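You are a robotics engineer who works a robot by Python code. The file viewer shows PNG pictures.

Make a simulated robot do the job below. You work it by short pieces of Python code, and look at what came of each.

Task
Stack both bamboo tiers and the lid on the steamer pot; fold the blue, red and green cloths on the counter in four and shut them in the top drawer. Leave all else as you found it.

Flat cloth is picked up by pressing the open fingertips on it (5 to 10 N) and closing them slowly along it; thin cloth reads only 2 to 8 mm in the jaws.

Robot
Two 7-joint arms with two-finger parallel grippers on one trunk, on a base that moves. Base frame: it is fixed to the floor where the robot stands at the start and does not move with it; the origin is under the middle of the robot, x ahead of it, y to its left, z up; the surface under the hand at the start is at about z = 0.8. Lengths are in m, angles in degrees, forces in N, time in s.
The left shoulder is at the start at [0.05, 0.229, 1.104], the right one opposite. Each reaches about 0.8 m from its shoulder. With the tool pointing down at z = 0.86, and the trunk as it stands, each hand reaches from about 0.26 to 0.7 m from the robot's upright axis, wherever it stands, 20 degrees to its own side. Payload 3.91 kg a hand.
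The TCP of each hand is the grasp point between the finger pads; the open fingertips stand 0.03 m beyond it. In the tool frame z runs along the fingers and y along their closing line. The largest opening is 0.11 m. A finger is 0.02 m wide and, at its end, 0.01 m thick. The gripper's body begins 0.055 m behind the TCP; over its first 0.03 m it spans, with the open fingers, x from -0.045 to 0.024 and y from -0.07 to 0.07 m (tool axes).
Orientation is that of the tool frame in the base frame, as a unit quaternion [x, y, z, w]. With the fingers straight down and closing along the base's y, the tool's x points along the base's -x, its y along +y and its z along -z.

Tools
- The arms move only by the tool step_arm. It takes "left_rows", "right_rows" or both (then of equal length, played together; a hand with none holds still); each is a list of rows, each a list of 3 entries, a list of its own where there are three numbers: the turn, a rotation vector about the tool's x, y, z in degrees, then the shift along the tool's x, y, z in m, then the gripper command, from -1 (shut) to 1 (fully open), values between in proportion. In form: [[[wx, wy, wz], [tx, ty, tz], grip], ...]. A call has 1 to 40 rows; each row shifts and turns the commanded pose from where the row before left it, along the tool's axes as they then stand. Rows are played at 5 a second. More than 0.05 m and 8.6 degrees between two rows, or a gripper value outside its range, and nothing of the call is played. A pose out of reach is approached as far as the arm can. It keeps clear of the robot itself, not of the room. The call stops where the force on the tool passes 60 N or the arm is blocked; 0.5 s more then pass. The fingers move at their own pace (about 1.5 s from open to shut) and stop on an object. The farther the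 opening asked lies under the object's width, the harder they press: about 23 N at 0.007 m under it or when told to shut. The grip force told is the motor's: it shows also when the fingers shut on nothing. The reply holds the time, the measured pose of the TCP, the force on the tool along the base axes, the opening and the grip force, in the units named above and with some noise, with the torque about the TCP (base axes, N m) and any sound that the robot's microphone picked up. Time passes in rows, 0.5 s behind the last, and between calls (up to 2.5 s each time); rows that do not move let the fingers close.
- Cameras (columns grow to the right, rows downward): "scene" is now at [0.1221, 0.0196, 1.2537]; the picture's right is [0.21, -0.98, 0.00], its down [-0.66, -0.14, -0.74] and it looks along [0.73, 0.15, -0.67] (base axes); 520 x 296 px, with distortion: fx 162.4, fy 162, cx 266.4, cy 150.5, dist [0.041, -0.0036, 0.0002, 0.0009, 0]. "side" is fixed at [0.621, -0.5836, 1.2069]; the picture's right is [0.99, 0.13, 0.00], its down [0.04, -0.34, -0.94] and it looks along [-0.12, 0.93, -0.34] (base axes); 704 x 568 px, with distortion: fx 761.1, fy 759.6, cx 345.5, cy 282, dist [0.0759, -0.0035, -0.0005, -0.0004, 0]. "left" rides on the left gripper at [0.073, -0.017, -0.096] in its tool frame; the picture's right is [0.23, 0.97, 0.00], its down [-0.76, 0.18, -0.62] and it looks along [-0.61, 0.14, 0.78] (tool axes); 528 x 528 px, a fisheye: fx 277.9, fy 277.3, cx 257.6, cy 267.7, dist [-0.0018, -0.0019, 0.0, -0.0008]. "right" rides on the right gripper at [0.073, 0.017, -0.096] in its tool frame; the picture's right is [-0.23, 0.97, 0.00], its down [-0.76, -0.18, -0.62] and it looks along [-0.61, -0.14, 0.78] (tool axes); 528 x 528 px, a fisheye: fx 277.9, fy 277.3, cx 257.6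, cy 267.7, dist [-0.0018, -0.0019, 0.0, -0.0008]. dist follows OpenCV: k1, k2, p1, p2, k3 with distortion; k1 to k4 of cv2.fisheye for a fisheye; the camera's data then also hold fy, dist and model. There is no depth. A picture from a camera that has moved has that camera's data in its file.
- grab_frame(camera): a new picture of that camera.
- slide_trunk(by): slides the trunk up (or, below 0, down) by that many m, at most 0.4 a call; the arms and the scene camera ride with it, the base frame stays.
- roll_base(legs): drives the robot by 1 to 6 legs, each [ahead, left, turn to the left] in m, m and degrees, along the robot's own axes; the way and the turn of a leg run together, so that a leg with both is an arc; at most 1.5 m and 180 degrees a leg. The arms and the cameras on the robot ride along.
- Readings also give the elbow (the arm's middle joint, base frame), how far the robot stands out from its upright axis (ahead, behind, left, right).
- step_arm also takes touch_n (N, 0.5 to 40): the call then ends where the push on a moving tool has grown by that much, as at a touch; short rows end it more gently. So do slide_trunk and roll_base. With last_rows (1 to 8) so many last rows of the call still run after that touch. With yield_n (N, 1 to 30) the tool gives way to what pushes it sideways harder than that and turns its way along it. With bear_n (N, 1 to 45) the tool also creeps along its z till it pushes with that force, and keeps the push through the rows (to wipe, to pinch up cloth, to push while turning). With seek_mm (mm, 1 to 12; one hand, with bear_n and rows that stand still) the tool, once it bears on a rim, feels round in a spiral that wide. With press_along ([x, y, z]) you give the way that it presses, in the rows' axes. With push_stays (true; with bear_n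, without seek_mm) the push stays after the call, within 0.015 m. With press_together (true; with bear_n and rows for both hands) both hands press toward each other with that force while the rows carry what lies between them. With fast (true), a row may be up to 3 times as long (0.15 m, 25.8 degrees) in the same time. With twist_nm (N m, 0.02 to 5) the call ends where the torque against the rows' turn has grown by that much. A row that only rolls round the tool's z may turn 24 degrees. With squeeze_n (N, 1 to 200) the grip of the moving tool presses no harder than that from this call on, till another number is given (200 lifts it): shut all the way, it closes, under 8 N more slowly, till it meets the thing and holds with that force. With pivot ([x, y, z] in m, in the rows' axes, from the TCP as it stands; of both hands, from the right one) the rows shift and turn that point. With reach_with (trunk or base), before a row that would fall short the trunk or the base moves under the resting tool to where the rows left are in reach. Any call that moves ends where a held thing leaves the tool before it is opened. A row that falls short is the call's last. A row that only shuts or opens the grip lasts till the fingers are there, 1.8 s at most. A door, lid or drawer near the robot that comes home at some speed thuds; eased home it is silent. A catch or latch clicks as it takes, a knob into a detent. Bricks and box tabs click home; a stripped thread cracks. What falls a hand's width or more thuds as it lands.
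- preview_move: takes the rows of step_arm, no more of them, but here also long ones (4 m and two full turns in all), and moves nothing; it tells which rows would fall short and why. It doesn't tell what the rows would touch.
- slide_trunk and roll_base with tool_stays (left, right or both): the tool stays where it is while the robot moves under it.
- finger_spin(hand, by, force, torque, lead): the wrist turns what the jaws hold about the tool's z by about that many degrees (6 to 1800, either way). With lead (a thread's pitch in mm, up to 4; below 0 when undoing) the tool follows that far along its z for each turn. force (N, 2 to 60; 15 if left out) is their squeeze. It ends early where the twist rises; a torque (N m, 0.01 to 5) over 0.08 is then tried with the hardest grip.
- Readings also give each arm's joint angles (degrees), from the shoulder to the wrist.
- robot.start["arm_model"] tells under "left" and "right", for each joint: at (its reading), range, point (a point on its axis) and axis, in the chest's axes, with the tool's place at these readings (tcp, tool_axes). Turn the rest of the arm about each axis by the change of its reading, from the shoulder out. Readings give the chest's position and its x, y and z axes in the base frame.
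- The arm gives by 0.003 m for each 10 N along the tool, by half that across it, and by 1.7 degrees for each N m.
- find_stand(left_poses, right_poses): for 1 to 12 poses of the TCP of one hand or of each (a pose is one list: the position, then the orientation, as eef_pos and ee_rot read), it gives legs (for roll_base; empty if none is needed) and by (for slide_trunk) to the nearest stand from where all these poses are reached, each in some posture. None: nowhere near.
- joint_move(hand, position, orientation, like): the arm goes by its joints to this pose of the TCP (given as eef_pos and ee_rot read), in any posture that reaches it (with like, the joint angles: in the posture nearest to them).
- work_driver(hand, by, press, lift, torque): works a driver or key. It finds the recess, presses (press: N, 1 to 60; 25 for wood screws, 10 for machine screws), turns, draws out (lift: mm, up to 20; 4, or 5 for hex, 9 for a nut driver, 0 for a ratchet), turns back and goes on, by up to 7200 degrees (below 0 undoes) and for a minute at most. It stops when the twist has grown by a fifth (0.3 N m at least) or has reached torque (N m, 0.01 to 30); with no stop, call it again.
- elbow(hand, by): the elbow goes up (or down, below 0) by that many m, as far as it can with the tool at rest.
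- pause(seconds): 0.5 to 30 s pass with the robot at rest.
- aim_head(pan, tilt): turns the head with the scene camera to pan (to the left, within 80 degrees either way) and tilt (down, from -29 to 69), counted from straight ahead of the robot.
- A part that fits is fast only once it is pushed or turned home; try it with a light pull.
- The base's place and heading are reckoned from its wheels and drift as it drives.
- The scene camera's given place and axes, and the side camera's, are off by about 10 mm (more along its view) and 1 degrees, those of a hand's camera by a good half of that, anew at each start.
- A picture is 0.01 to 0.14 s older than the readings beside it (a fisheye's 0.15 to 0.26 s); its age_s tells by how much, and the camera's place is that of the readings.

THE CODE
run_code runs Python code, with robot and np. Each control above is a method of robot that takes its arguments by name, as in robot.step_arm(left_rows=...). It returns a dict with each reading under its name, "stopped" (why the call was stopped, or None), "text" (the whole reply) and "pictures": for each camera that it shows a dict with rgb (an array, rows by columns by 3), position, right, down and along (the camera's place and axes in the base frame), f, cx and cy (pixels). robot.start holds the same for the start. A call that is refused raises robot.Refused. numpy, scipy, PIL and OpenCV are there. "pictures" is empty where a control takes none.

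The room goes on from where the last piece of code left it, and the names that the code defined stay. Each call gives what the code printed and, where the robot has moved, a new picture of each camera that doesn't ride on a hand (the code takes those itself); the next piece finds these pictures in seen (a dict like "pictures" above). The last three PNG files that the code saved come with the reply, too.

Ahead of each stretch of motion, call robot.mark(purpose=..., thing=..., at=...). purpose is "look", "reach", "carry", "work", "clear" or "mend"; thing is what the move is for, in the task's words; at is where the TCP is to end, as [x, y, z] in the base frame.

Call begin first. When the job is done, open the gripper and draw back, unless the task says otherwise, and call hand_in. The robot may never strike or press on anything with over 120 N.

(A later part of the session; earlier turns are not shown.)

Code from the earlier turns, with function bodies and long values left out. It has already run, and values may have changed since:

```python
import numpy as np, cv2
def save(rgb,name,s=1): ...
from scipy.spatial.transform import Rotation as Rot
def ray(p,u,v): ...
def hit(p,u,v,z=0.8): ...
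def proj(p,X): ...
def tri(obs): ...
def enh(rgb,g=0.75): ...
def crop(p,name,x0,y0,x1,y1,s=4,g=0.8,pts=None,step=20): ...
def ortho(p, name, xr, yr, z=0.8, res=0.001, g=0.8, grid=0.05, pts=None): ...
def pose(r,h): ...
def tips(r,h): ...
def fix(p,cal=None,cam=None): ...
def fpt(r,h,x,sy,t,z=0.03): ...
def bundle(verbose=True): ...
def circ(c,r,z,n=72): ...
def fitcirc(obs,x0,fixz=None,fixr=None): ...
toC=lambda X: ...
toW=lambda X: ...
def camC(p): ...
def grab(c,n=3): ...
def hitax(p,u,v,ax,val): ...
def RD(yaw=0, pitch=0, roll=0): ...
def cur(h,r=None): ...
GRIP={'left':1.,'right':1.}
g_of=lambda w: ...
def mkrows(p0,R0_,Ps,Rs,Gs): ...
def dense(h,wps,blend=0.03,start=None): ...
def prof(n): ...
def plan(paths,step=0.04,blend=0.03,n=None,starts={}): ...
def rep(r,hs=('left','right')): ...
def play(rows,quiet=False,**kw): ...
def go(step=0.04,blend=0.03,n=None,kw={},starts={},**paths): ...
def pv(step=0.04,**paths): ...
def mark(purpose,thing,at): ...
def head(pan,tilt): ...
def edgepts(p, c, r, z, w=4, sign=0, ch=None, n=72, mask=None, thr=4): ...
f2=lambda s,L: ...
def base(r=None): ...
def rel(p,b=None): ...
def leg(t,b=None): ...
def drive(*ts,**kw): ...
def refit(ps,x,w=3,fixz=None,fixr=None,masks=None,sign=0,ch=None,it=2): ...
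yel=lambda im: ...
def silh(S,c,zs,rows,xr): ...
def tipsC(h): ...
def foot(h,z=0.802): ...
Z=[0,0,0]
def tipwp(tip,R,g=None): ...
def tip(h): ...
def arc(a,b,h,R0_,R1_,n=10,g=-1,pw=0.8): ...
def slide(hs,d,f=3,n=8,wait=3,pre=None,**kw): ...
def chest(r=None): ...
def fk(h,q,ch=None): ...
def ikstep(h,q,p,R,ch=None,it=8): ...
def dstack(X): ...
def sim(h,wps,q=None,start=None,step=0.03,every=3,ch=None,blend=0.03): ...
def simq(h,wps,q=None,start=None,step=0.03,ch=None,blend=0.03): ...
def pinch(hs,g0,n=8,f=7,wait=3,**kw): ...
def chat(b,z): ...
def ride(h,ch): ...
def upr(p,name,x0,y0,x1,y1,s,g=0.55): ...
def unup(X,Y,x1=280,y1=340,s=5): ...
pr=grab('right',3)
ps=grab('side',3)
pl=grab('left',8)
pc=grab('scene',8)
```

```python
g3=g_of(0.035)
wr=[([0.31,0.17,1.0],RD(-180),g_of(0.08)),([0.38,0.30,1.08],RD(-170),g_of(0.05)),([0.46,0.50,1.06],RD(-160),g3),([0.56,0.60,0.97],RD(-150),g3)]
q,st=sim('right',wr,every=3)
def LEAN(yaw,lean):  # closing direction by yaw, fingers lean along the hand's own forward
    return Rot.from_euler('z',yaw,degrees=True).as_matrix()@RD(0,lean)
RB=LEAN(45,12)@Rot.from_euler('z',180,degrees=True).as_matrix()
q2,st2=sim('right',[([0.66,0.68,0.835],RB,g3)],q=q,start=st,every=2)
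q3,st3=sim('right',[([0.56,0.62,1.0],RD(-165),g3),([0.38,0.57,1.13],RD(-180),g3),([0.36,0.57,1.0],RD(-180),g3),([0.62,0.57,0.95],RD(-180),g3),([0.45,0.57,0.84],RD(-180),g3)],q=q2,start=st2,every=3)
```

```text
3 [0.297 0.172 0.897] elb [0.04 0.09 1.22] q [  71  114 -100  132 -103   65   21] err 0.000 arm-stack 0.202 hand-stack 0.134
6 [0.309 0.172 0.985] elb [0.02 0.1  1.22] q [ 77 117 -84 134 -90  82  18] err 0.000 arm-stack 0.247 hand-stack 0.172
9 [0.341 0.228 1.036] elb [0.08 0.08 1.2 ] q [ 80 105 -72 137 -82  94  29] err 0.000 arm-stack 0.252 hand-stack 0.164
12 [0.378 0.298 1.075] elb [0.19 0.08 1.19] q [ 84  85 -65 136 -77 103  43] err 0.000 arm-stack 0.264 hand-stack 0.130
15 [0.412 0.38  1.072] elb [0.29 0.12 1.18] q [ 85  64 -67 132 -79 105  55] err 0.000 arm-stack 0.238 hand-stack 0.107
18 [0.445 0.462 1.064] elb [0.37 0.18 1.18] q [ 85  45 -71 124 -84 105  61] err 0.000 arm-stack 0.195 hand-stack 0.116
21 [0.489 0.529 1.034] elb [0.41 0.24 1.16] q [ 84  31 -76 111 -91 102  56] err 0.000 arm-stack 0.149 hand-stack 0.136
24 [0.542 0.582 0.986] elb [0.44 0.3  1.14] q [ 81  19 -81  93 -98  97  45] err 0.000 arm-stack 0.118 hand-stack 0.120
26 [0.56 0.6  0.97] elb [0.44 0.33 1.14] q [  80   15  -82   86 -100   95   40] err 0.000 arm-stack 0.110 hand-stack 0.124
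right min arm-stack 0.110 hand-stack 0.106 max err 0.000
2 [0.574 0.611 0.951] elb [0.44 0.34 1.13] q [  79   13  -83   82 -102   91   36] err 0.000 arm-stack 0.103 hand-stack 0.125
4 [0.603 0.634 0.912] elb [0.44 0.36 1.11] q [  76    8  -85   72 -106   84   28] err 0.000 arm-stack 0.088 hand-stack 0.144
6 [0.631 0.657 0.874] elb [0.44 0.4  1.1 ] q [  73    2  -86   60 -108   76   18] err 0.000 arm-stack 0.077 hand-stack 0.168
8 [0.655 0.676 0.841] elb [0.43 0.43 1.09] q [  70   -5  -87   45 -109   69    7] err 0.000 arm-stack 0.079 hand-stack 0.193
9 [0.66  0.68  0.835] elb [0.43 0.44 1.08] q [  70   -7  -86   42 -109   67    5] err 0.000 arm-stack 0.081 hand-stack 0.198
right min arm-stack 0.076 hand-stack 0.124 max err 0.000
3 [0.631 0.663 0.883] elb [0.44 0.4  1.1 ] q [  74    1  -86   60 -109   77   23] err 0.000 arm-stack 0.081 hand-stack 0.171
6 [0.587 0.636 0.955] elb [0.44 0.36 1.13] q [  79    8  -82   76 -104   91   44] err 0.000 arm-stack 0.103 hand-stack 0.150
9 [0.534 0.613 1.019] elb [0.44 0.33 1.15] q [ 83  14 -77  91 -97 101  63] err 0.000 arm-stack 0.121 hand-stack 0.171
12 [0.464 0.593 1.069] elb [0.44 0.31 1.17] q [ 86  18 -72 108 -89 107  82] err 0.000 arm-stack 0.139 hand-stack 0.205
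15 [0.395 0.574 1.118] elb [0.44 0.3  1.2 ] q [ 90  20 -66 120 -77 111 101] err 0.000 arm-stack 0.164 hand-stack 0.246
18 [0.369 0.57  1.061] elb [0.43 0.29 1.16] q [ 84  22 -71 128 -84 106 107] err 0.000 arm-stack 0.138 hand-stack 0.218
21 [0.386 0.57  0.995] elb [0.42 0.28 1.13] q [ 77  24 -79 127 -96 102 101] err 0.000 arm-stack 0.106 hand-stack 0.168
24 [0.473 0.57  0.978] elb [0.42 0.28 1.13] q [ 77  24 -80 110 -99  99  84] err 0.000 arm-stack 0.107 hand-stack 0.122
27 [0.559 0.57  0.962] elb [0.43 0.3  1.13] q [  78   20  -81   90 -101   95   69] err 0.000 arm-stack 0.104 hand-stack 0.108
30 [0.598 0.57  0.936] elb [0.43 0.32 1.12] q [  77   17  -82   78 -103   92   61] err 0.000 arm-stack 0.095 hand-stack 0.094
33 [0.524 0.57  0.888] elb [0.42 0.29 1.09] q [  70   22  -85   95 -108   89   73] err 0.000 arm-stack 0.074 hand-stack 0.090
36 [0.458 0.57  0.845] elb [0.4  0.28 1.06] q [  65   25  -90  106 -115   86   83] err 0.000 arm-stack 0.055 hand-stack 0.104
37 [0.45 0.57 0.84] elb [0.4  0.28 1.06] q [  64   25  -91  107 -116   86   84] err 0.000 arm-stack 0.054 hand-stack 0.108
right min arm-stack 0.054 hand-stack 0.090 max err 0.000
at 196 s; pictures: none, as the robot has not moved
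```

```python
mark('reach','red cloth',[0.777,0.798,0.842])
wl=[tipwp([0.788,0.799,0.828],RD(0,30),-1),tipwp([0.792,0.798,0.816],RD(0,30),-1)]
wr=[([0.31,0.17,1.0],RD(-180),g_of(0.08)),([0.38,0.30,1.08],RD(-170),g_of(0.05)),([0.46,0.50,1.06],RD(-160),g3),([0.54,0.58,0.98],RD(-150),g3)]
pv(left=wl,right=wr,step=0.045)
r=go(left=wl,right=wr,step=0.045,blend=0.04)
pl=grab('left',4)
crop(pl,'l0.png',120,100,400,320,s=4,g=0.6,step=20,pts=foot('left'))
ortho(pl,'o0.png',(0.72,0.90),(0.70,0.88),z=0.802,res=0.0003,grid=0.02,pts=foot('left'));
```

```text
18 rows: every row is in reach
left p [0.7764 0.7973 0.8422] yaw 0.1 z [ 0.502  0.001 -0.865] F [-0.3 -0.   0. ] T [ 0.01 -0.03 -0.03] gap 0.0 gf 18.2 elb [0.41 0.92 1.06] q [64.4, 17.5, -71.9, 47.5, 48.6, -54.7, 34.7]
right p [0.5381 0.5812 0.9809] yaw -149.7 z [ 0.005 -0.002 -1.   ] F [ 0.4  0.3 -0.1] T [-0.06  0.06  0.01] gap 0.034 gf 0.0 elb [0.43 0.3  1.15] q [82.2, 20.0, -83.4, 94.4, -97.3, 94.5, 43.6]
t 199.8 stopped None base [0.089 0.611] 0.4 chest z 1.1883
  >> left joints allow a turn about the tool's z of: [210.0, -180.0] | right joints allow a turn about the tool's z of: [130.0, -210.0] | stops so far: 1
at 200 s; pictures: scene, side, l0.png, o0.png
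```

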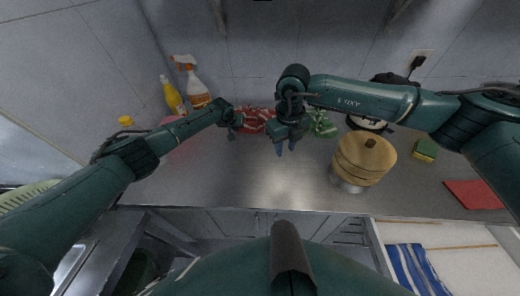

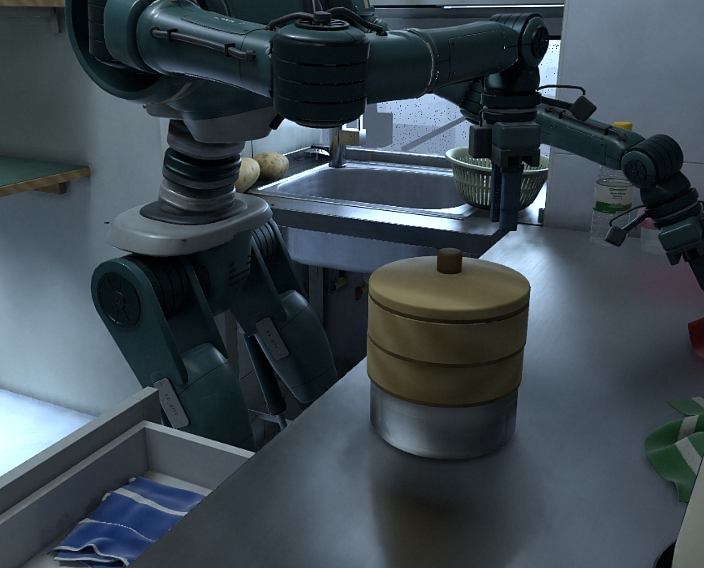

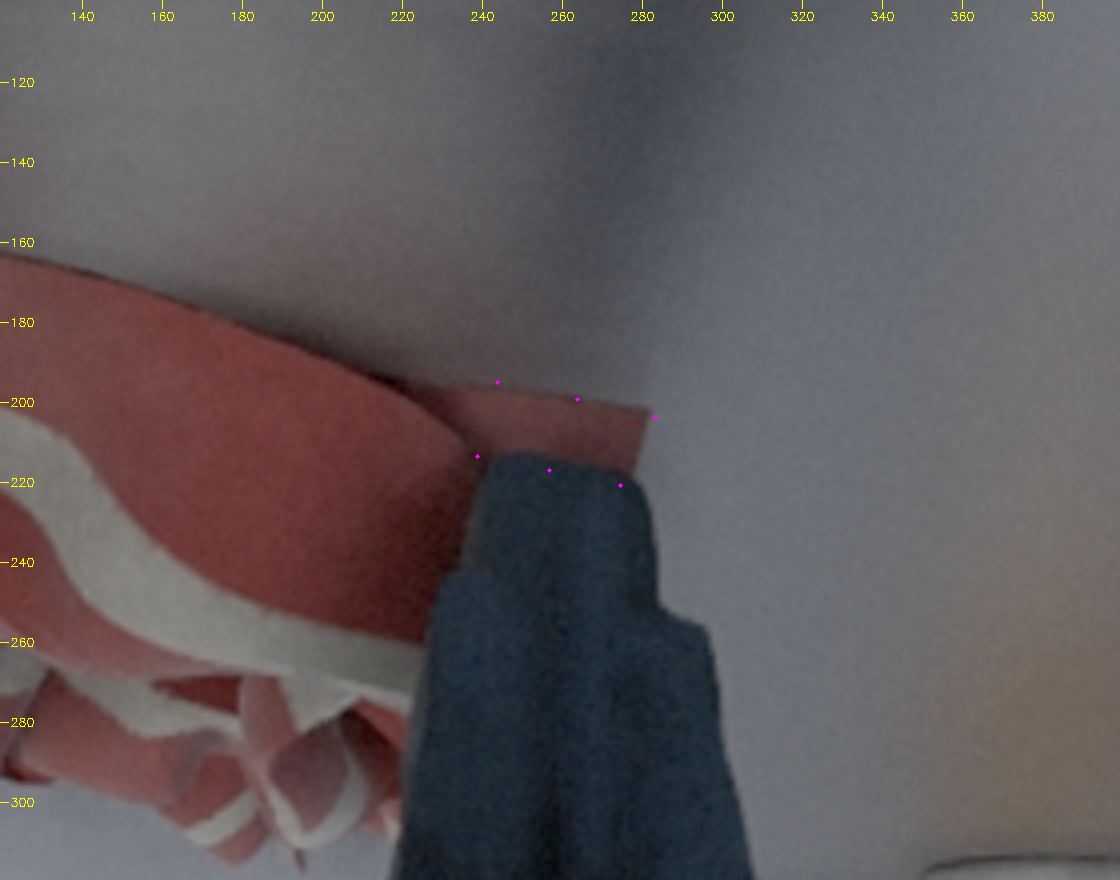

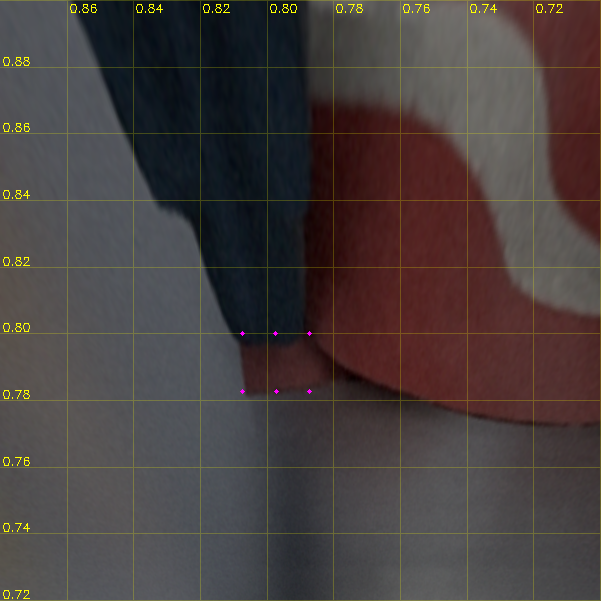

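```python
def pathrows(h,pts,step=0.022):
    # horizontal path (relative waypoints, C frame) as rows with fixed orientation
    from scipy.interpolate import splprep,splev
    pts=np.array(pts,float); R=cur(h)[1]
    tck,_=splprep(pts.T,s=0,k=min(2,len(pts)-1)); D=np.array(splev(np.linspace(0,1,200),tck)).T
    s=np.r_[0,np.cumsum(np.linalg.norm(np.diff(D,axis=0),axis=1))]; n=1
    while np.diff(np.r_[0,prof(n)]).max()*s[-1]>step: n+=1
    P=np.stack([np.interp(np.r_[0,prof(n)]*s[-1],s,D[:,k]) for k in range(3)],1)
    return [[Z,(R.T@d).tolist(),GRIP[h]] for d in np.diff(P,axis=0)]
mark('work','red cloth',[0.447,0.87,0.832])
R=cur('left')[1]
rows=[[Z,(R.T@np.array([0.0065,0.004,-0.005])).tolist(),-1]]+[[Z,Z,-1]]*5+pathrows('left',[[0,0,0],[-0.09,0.045,0],[-0.335,0.068,0]])
print(len(rows), robot.preview_move(left_rows=rows)['text'])
r=play({'left':rows},bear_n=5,press_along=(R.T@np.array([0,0,-1.])).tolist())
pl=grab('left',4); pr=grab('right',4); pc=grab('scene',4)
crop(pl,'l0.png',0,100,400,400,s=2.5,g=0.6,step=20)
crop(pr,'r0.png',0,0,528,400,s=2,g=0.6,step=40)
ortho(pc,'o1.png',(0.40,1.05),(0.4,1.05),z=0.805,res=0.001,grid=0.05);
```

```text
24 every row is in reach
left p [0.4501 0.8694 0.8338] yaw 0.1 z [ 0.507  0.005 -0.862] F [1.6 0.1 5.7] T [ 0.02 -0.05 -0.01] gap 0.0 gf 18.8 elb [0.21 1.12 1.08] q [31.3, 67.5, -70.8, 131.1, 20.2, -66.3, 73.8]
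t 205.0 stopped None base [0.089 0.611] 0.4 chest z 1.1884
  >> left joints allow a turn about the tool's z of: [280.0, -180.0] | stops so far: 1
at 205 s; pictures: scene, side, l0.png, r0.png, o1.png
```

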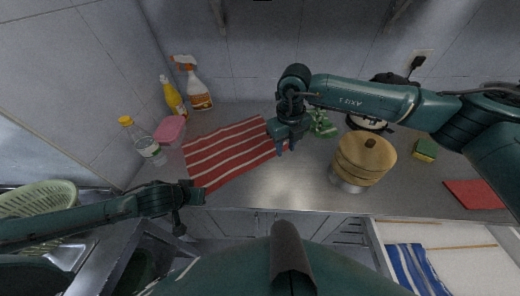

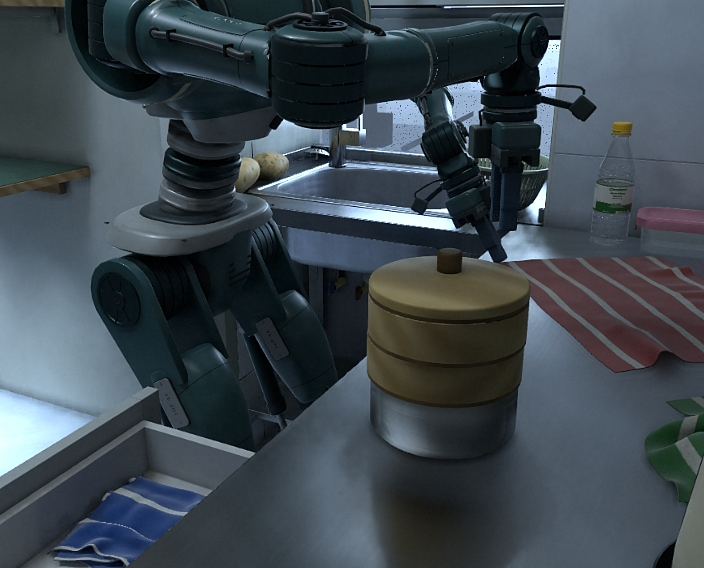

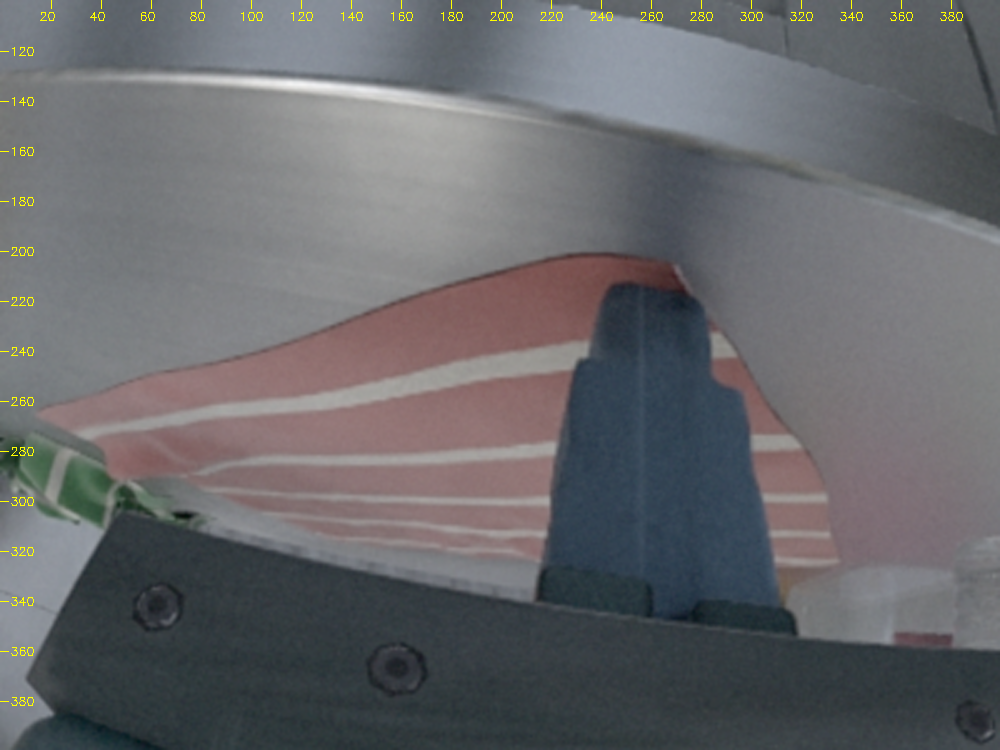

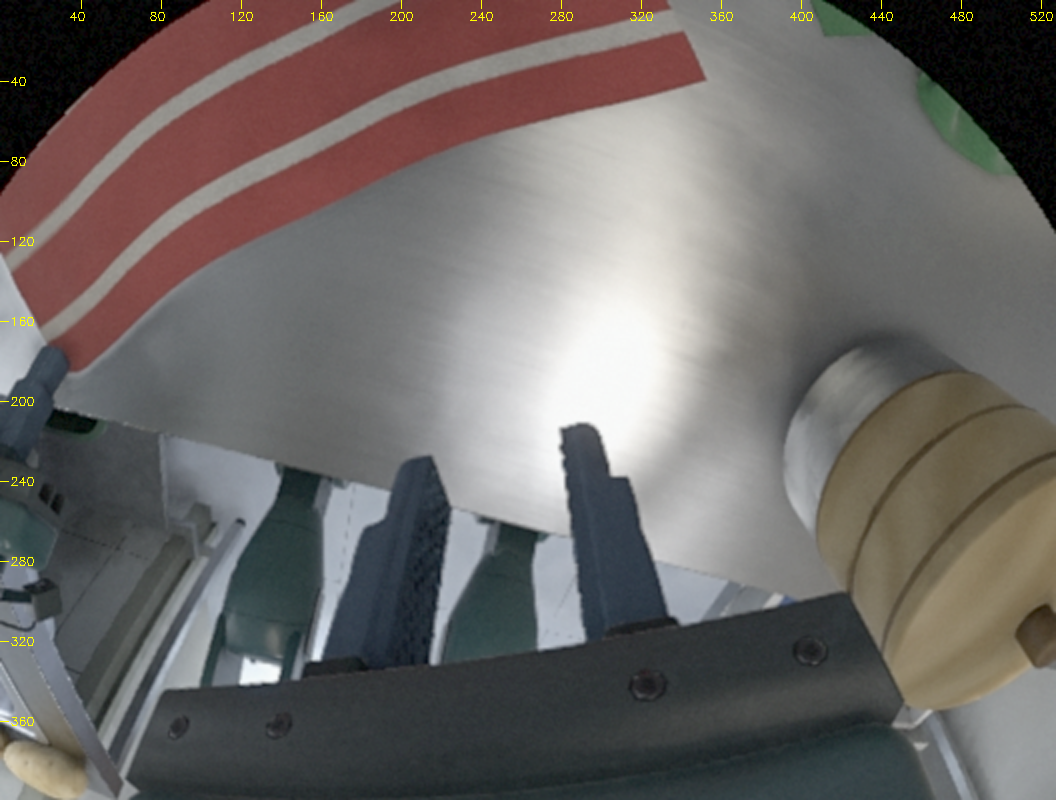

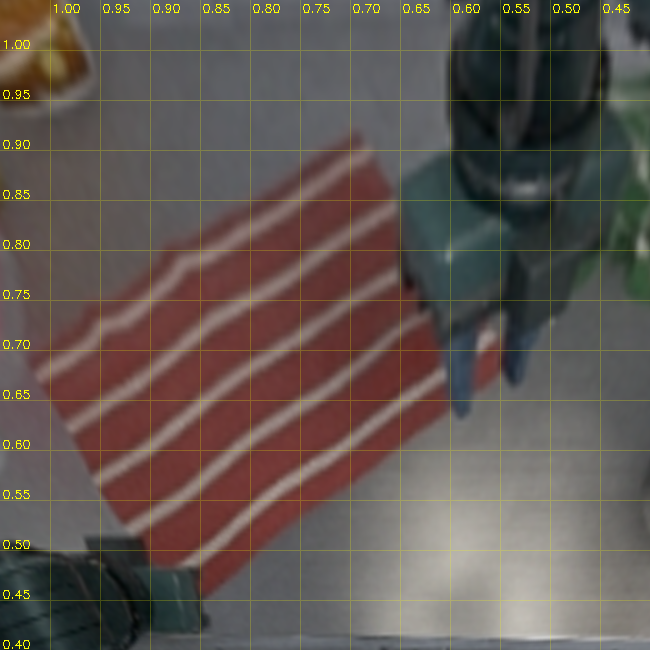

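```python
ps=grab('side',4)
crop(ps,'s0.png',490,220,704,400,s=5,g=0.7,step=20)
ortho(pr,'o0.png',(0.42,0.80),(0.48,0.95),z=0.801,res=0.0005,grid=0.02)
ortho(pl,'o1.png',(0.42,0.58),(0.76,0.96),z=0.801,res=0.0003,grid=0.02,pts=foot('left'))
print('B right cam',hit(pr,352.3,40.3,0.801),' side',hit(ps,616,372,0.801))
print('A left cam',hit(pl,268,204,0.801),'D',hit(pl,336,327,0.801),'D side',hit(ps,652,256,0.801))
```

```text
B right cam [0.69315527 0.53172302 0.801     ]  side [0.69937433 0.53970237 0.801     ]
A left cam [0.44959009 0.87098256 0.801     ] D [0.69675017 1.02995229 0.801     ] D side [0.68337088 1.03119285 0.801     ]
at 205 s; pictures: s0.png, o0.png, o1.png
```

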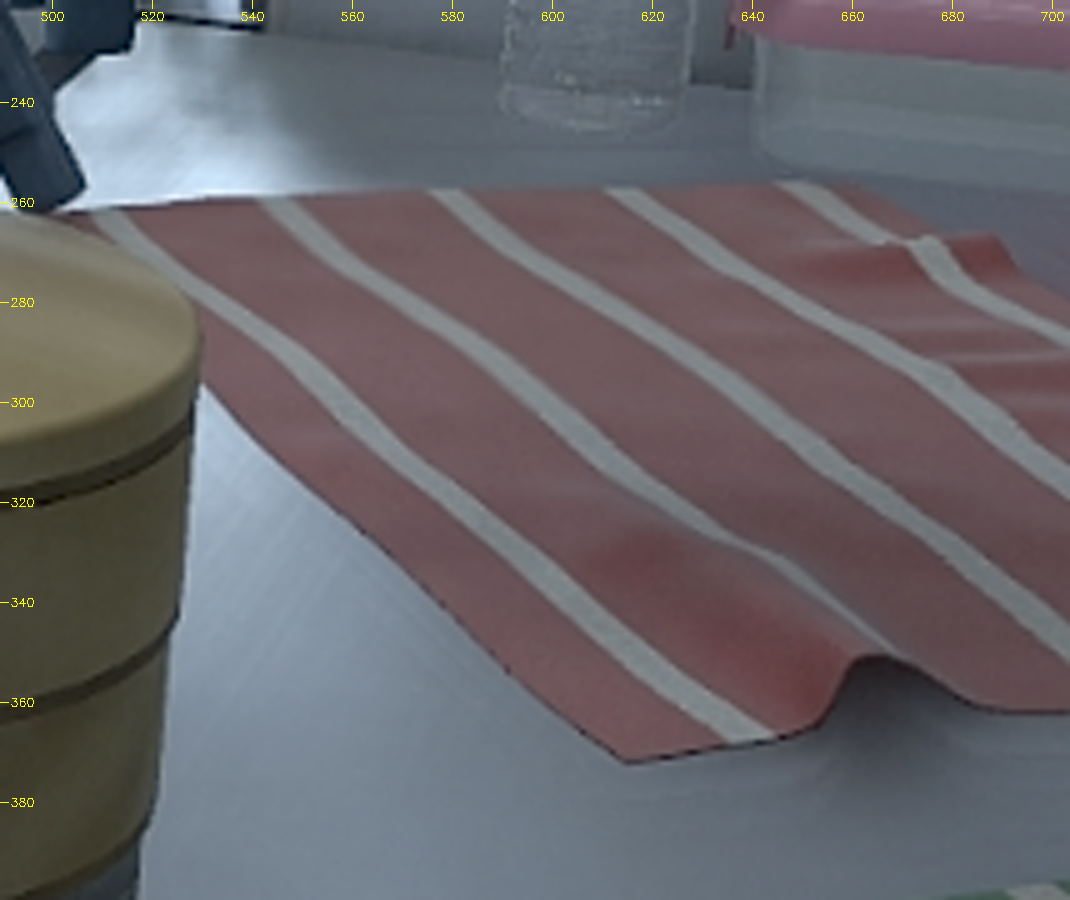

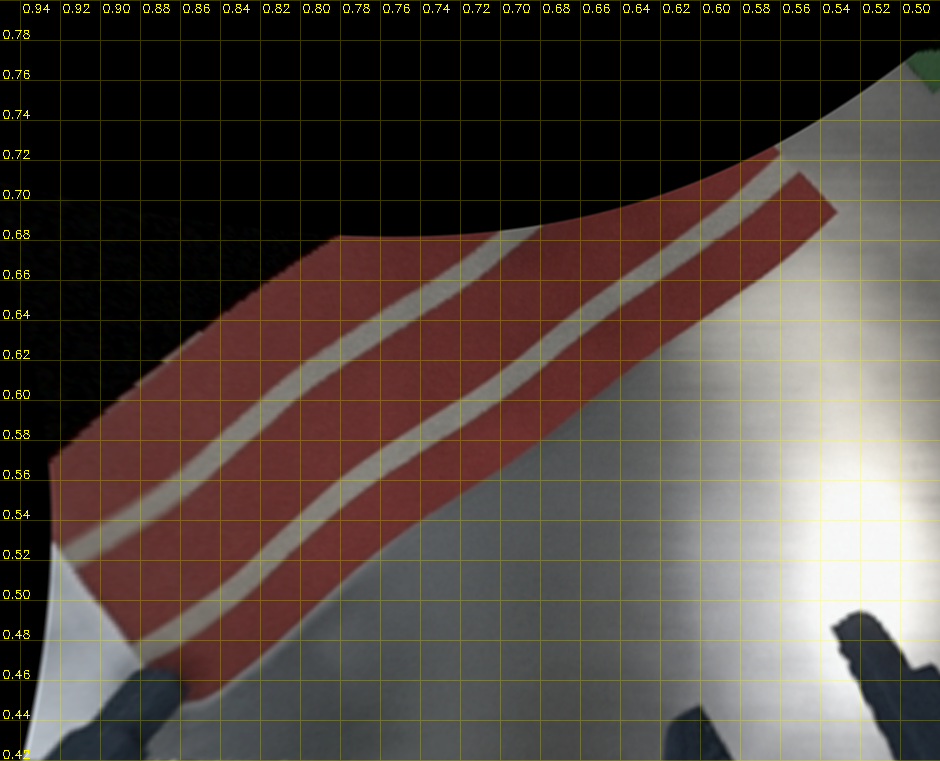

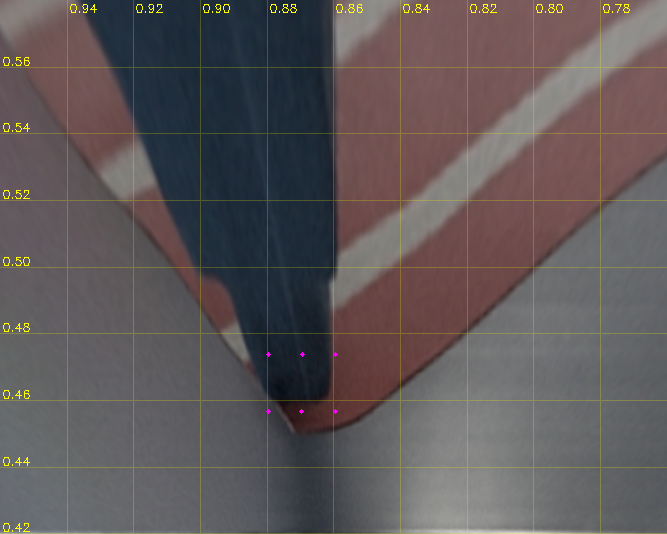

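```python
A=np.array([0.445,0.870,0]);B=np.array([0.695,0.534,0])
e=(A-B)/np.linalg.norm(A-B); nn=np.array([e[1],-e[0],0]); yaw=np.degrees(np.arctan2(-e[0],e[1])); print(yaw,np.linalg.norm(A-B))
F180=Rot.from_euler('z',180,degrees=True).as_matrix()
def RL(yaw,lean=0): return LEAN(yaw,lean)
def RR(yaw,lean=0): return LEAN(yaw,lean)@F180
g24=g_of(0.024)
PL=A+0.012*nn-0.025*e; PR=B+0.012*nn+0.025*e
up=np.array([0,0,1.])
wl=[(cur('left')[0]+[0.003,-0.002,0.016],RL(8,24),g_of(0.01)),tipwp(PL+up*0.822,RL(yaw-3,3),g24),tipwp(PL+up*0.813,RL(yaw),g24)]
wr=[tipwp(PR+[-0.02,0.003,0.86],RR(yaw,2),g24),tipwp(PR+up*0.813,RR(yaw,0),g24)]
pv(left=wl,right=wr,step=0.03)
qr,sr=sim('right',wr,every=2); ql,sl_=sim('left',wl,every=2)
wr2=[tipwp(PR+up*0.803,RR(yaw,0),g24)]
pv(right=wr+wr2)
```

```text
36.65100366014354 0.418803056340328
11 rows: every row is in reach
2 [0.56  0.578 0.966] elb [0.43 0.3  1.14] q [ 81  19 -84  89 -99  92  38] err 0.000 arm-stack 0.118 hand-stack 0.103
4 [0.603 0.572 0.936] elb [0.44 0.32 1.13] q [  79   17  -85   78 -101   88   28] err 0.000 arm-stack 0.106 hand-stack 0.091
6 [0.646 0.567 0.906] elb [0.44 0.34 1.12] q [  78   12  -86   63 -102   84   16] err 0.000 arm-stack 0.094 hand-stack 0.100
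8 [0.679 0.562 0.867] elb [0.44 0.38 1.11] q [  75    4  -87   44 -102   80    4] err 0.000 arm-stack 0.080 hand-stack 0.118
10 [0.69  0.561 0.843] elb [0.44 0.42 1.1 ] q [  73   -2  -87   31 -102   78   -3] err 0.000 arm-stack 0.075 hand-stack 0.126
right min arm-stack 0.075 hand-stack 0.091 max err 0.000
2 [0.452 0.868 0.842] elb [0.22 1.12 1.07] q [ 33  66 -69 131  26 -72  75] err 0.000 arm-stack 0.432 hand-stack 0.397
4 [0.456 0.866 0.85 ] elb [0.24 1.11 1.07] q [ 37  63 -67 129  37 -79  78] err 0.000 arm-stack 0.418 hand-stack 0.395
6 [0.46  0.862 0.851] elb [0.25 1.1  1.06] q [ 39  59 -64 125  46 -84  82] err 0.000 arm-stack 0.408 hand-stack 0.386
8 [0.465 0.858 0.852] elb [0.27 1.09 1.05] q [ 40  56 -62 120  54 -88  86] err 0.000 arm-stack 0.402 hand-stack 0.379
10 [0.469 0.857 0.846] elb [0.27 1.08 1.05] q [ 41  54 -60 115  59 -90  89] err 0.000 arm-stack 0.403 hand-stack 0.379
11 [0.47  0.857 0.843] elb [0.27 1.08 1.04] q [ 40  54 -60 114  60 -90  89] err 0.000 arm-stack 0.404 hand-stack 0.381
left min arm-stack 0.401 hand-stack 0.378 max err 0.000
8 rows: every row is in reach
at 205 s; pictures: scene, side
```

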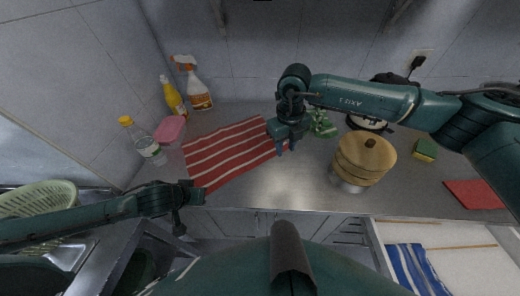

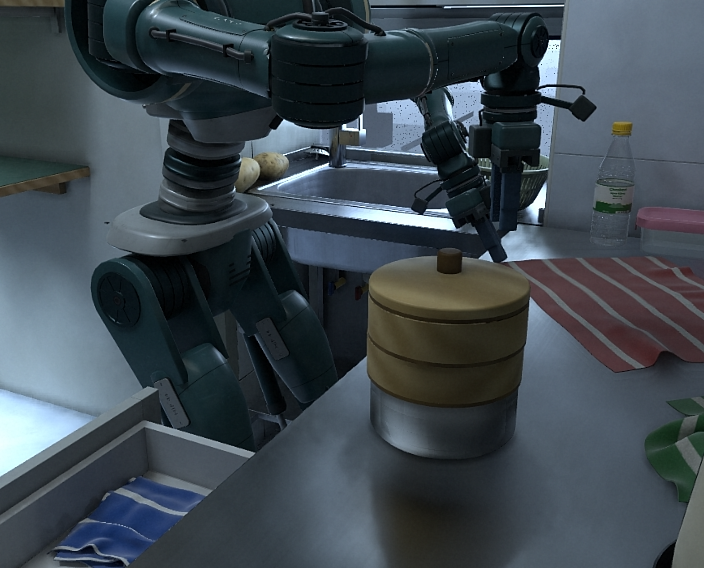

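```python
mark('reach','red cloth',PR+up*0.843)
r=go(left=wl,right=wr,step=0.03,blend=0.015)
pl=grab('left',4); pr=grab('right',4)
ortho(pl,'o1.png',(0.42,0.58),(0.76,0.96),z=0.801,res=0.0003,grid=0.02,pts=foot('left'))
ortho(pr,'o0.png',(0.62,0.80),(0.48,0.68),z=0.801,res=0.0003,grid=0.02,pts=foot('right'));
```

```text
left p [0.4679 0.8587 0.8401] yaw 37.0 z [-0.009 -0.005 -1.   ] F [0.  0.2 0. ] T [-0.01 -0.    0.01] gap 0.0244 gf 0.1 elb [0.27 1.08 1.04] q [39.4, 53.8, -59.1, 113.6, 60.4, -89.6, 88.8]
right p [0.6891 0.5611 0.8422] yaw -143.3 z [ 0.  0. -1.] F [0.2 0.1 0.1] T [-0.03  0.03  0.02] gap 0.0255 gf 0.0 elb [0.44 0.41 1.1 ] q [73.4, -1.5, -87.3, 31.4, -101.5, 77.5, -2.9]
t 207.8 stopped None base [0.089 0.611] 0.4 chest z 1.1883
  >> left joints allow a turn about the tool's z of: [270.0, -100.0] | right joints allow a turn about the tool's z of: [170.0, -170.0] | stops so far: 1
at 208 s; pictures: scene, side, o1.png, o0.png
```

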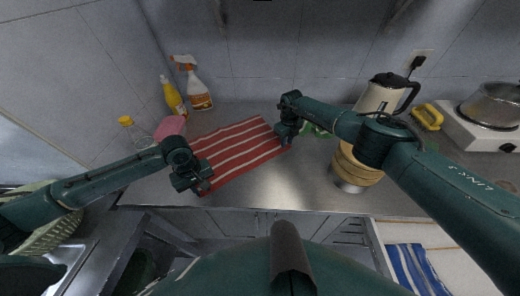

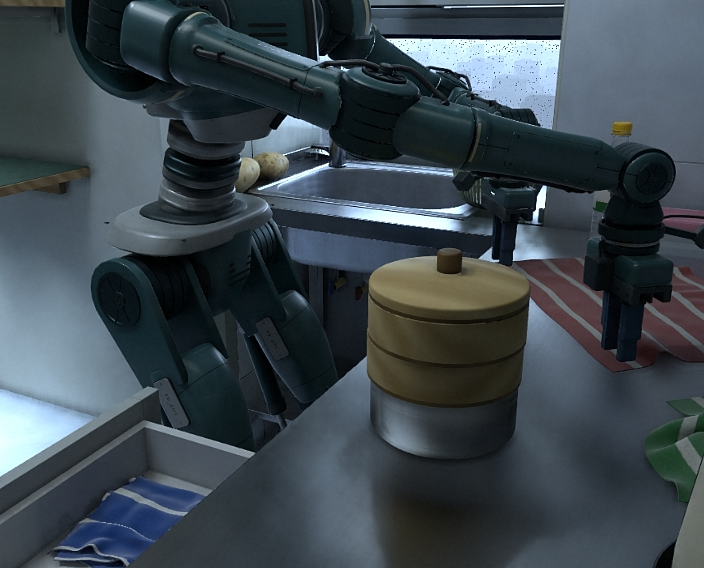

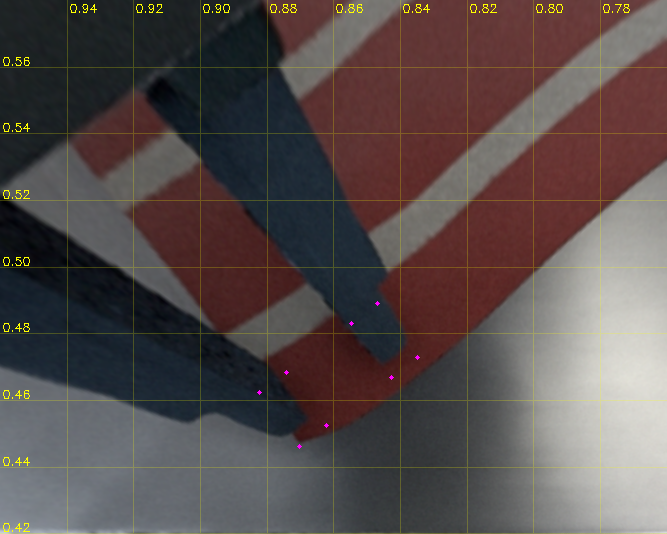

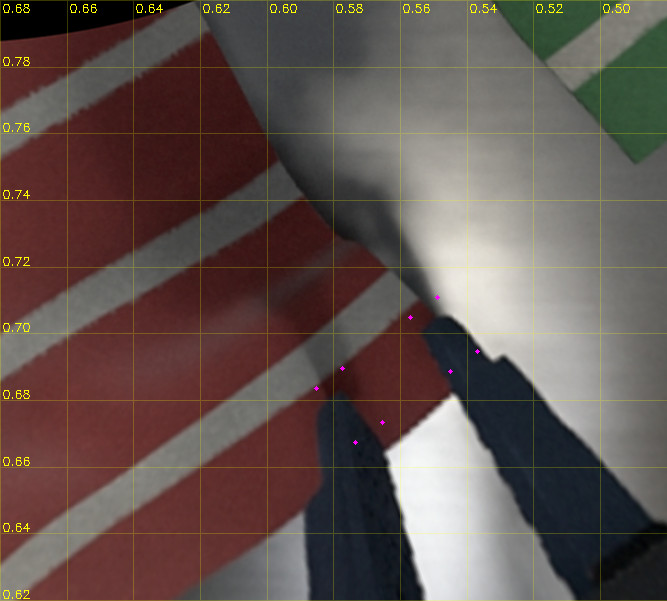

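```python
def pinch2(pre,shift,g0,n=5,f=7,wait=3,**kw):
    rows={}
    for h in pre:
        R=cur(h)[1]; s=R.T@np.array(shift.get(h,[0,0,0]),float)/n+[0,0,0.0001]
        rows[h]=[[Z,(R.T@np.array(pre[h],float)).tolist(),GRIP[h]]]+[[Z,Z,GRIP[h]]]*wait+[[Z,s.tolist(),g_of(g0*(1-(i+1)/n))] for i in range(n)]+[[Z,Z,-1]]
    return play(rows,bear_n=f,**kw)
mark('reach','red cloth',PR+up*0.833)
r=pinch2({'left':0.003*nn-0.003*e-0.005*up,'right':0.004*e-0.007*up},{'left':-0.011*e,'right':0.011*e},0.024,wait=4)
pl=grab('left',4); pr=grab('right',4)
crop(pl,'l0.png',120,100,400,320,s=3,g=0.7,step=20)
crop(pr,'r0.png',120,100,400,320,s=3,g=0.7,step=20)
```

```text
left p [0.479  0.8484 0.834 ] yaw 36.7 z [-0.012 -0.002 -1.   ] F [-1.3  0.5  6.1] T [ 0.01 -0.01  0.  ] gap 0.0 gf 18.3 elb [0.28 1.07 1.03] q [40.3, 50.6, -59.7, 110.4, 59.4, -90.2, 88.1]
right p [0.6813 0.5718 0.8313] yaw -143.4 z [ 0.004 -0.003 -1.   ] F [ 1.7 -0.8  7.1] T [-0.03  0.09  0.02] gap 0.0007 gf 1.0 elb [0.43 0.42 1.09] q [72.2, -2.4, -87.9, 31.8, -102.1, 76.4, -1.1]
t 210.4 stopped None base [0.089 0.611] 0.4 chest z 1.1884
  >> left joints allow a turn about the tool's z of: [270.0, -110.0] | right joints allow a turn about the tool's z of: [170.0, -170.0] | stops so far: 1
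at 210 s; pictures: scene, side, l0.png, r0.png
```

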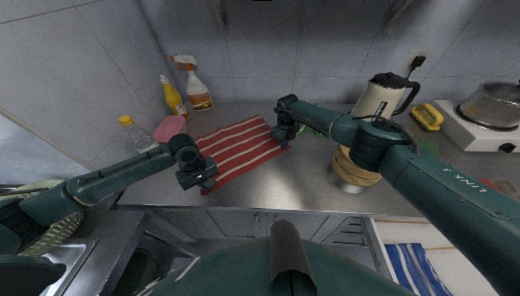

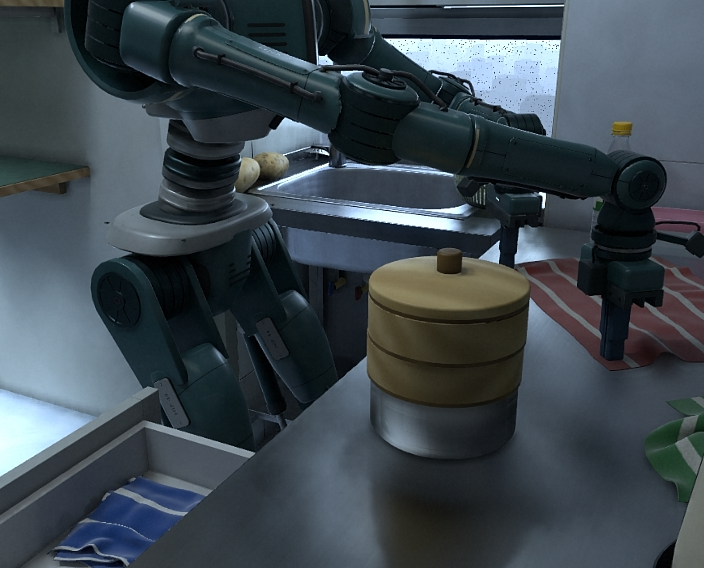

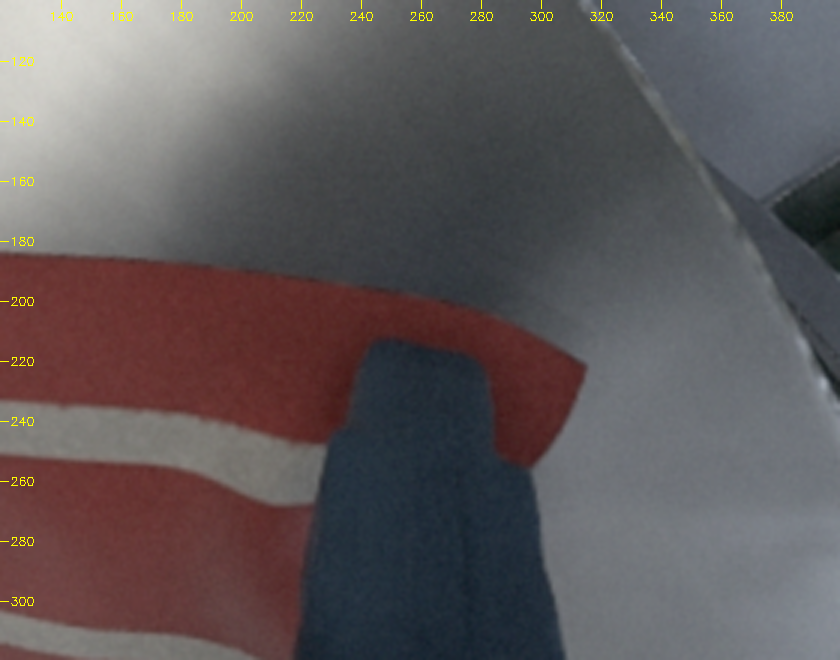

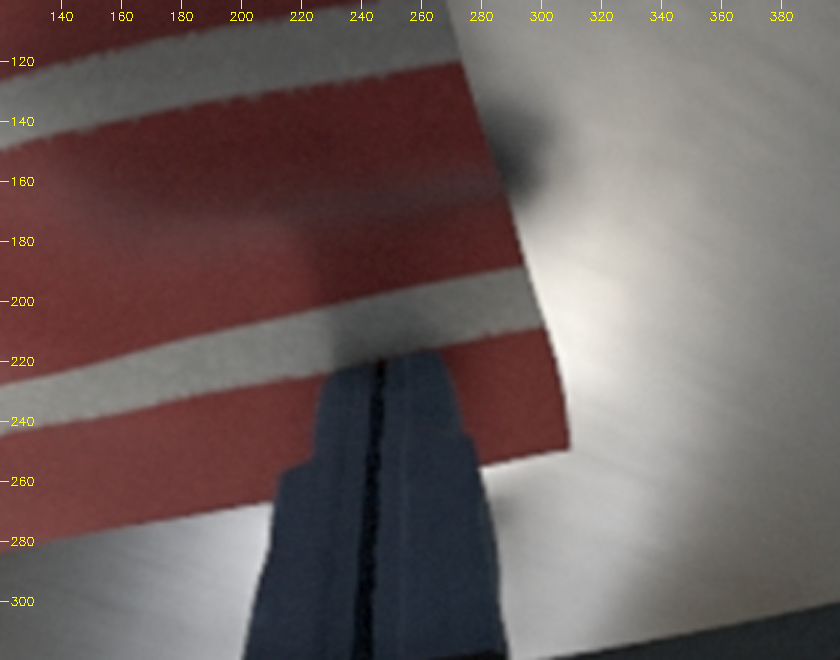

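```python
def edir(a): return np.array([-np.sin(np.radians(a)),np.cos(np.radians(a)),0])
def ndir(a): return np.array([np.cos(np.radians(a)),np.sin(np.radians(a)),0])
pL,RL0=cur('left'); pR,RR0=cur('right')
m0=(pL+pR)/2; hd=np.linalg.norm((pL-pR)[:2])/2; a0=np.degrees(np.arctan2(-(pL-pR)[0],(pL-pR)[1])); print(m0,hd,a0)
m1=np.array([0.474,0.738,m0[2]]); a1=4.
rows={}; n=14; ts=prof(n)
for h,s,p0,R0 in (('left',1,pL,RL0),('right',-1,pR,RR0)):
    P=[];Rs=[]
    for t in ts:
        a=a0+(a1-a0)*t; p=m0+(m1-m0)*t+s*(hd+0.001*t)*edir(a); p[2]=p0[2]; P.append(p); Rs.append(Rot.from_euler('z',a-a0,degrees=True).as_matrix()@R0)
    rows[h]=mkrows(p0,R0,np.array(P),np.array(Rs),-np.ones(n)); print(h,P[-1])
print(robot.preview_move(left_rows=rows['left'],right_rows=rows['right'])['text'])
sim('right',[(np.array([0.486,0.567,0.831]),RR(4),-1)],every=3)
mark('work','red cloth',[0.486,0.567,0.831])
r=play(rows,bear_n=4.5)
pl=grab('left',4); pr=grab('right',4); pc=grab('scene',4); ps=grab('side',3)
ortho(pc,'o1.png',(0.40,0.90),(0.45,1.05),z=0.801,res=0.001,grid=0.05)
crop(ps,'s0.png',450,220,704,420,s=4,g=0.7,step=20)
ortho(pr,'o0.png',(0.42,0.80),(0.45,0.95),z=0.801,res=0.0006,grid=0.05);
```

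```text
[0.58017781 0.71006781 0.83265   ] 0.1713580170286759 36.180053829835835
left [0.46197691 0.90993816 0.834     ]
right [0.48602309 0.56606184 0.8313    ]
every row is in reach
3 [0.626 0.57  0.831] elb [0.43 0.35 1.09] q [  71   10  -90   60 -105   78   25] err 0.000 arm-stack 0.051 hand-stack 0.090
6 [0.542 0.568 0.831] elb [0.42 0.3  1.08] q [  68   20  -91   86 -110   80   55] err 0.000 arm-stack 0.045 hand-stack 0.085
9 [0.486 0.567 0.831] elb [0.4  0.28 1.07] q [  66   23  -92   99 -114   82   74] err 0.000 arm-stack 0.048 hand-stack 0.093
right min arm-stack 0.045 hand-stack 0.079 max err 0.000
left p [0.4621 0.9091 0.8339] yaw 4.6 z [-0.006  0.001 -1.   ] F [-0.4 -1.1  4.6] T [ 0.01  0.   -0.01] gap 0.0 gf 17.9 elb [0.25 1.11 1.07] q [39.2, 62.3, -60.8, 112.9, 63.6, -83.0, 50.8]
right p [0.4859 0.5665 0.8333] yaw -175.3 z [-0.001 -0.004 -1.   ] F [ 1.6 -0.1  4. ] T [-0.04  0.07  0.02] gap 0.0007 gf 1.0 elb [0.41 0.28 1.07] q [65.6, 23.4, -91.3, 99.4, -114.1, 83.4, 73.1]
t 213.8 stopped None base [0.089 0.611] 0.4 chest z 1.1885
  >> left joints allow a turn about the tool's z of: [220.0, -150.0] | right joints allow a turn about the tool's z of: [130.0, -250.0] | stops so far: 1
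at 214 s; pictures: scene, side, o1.png, s0.png, o0.png
```

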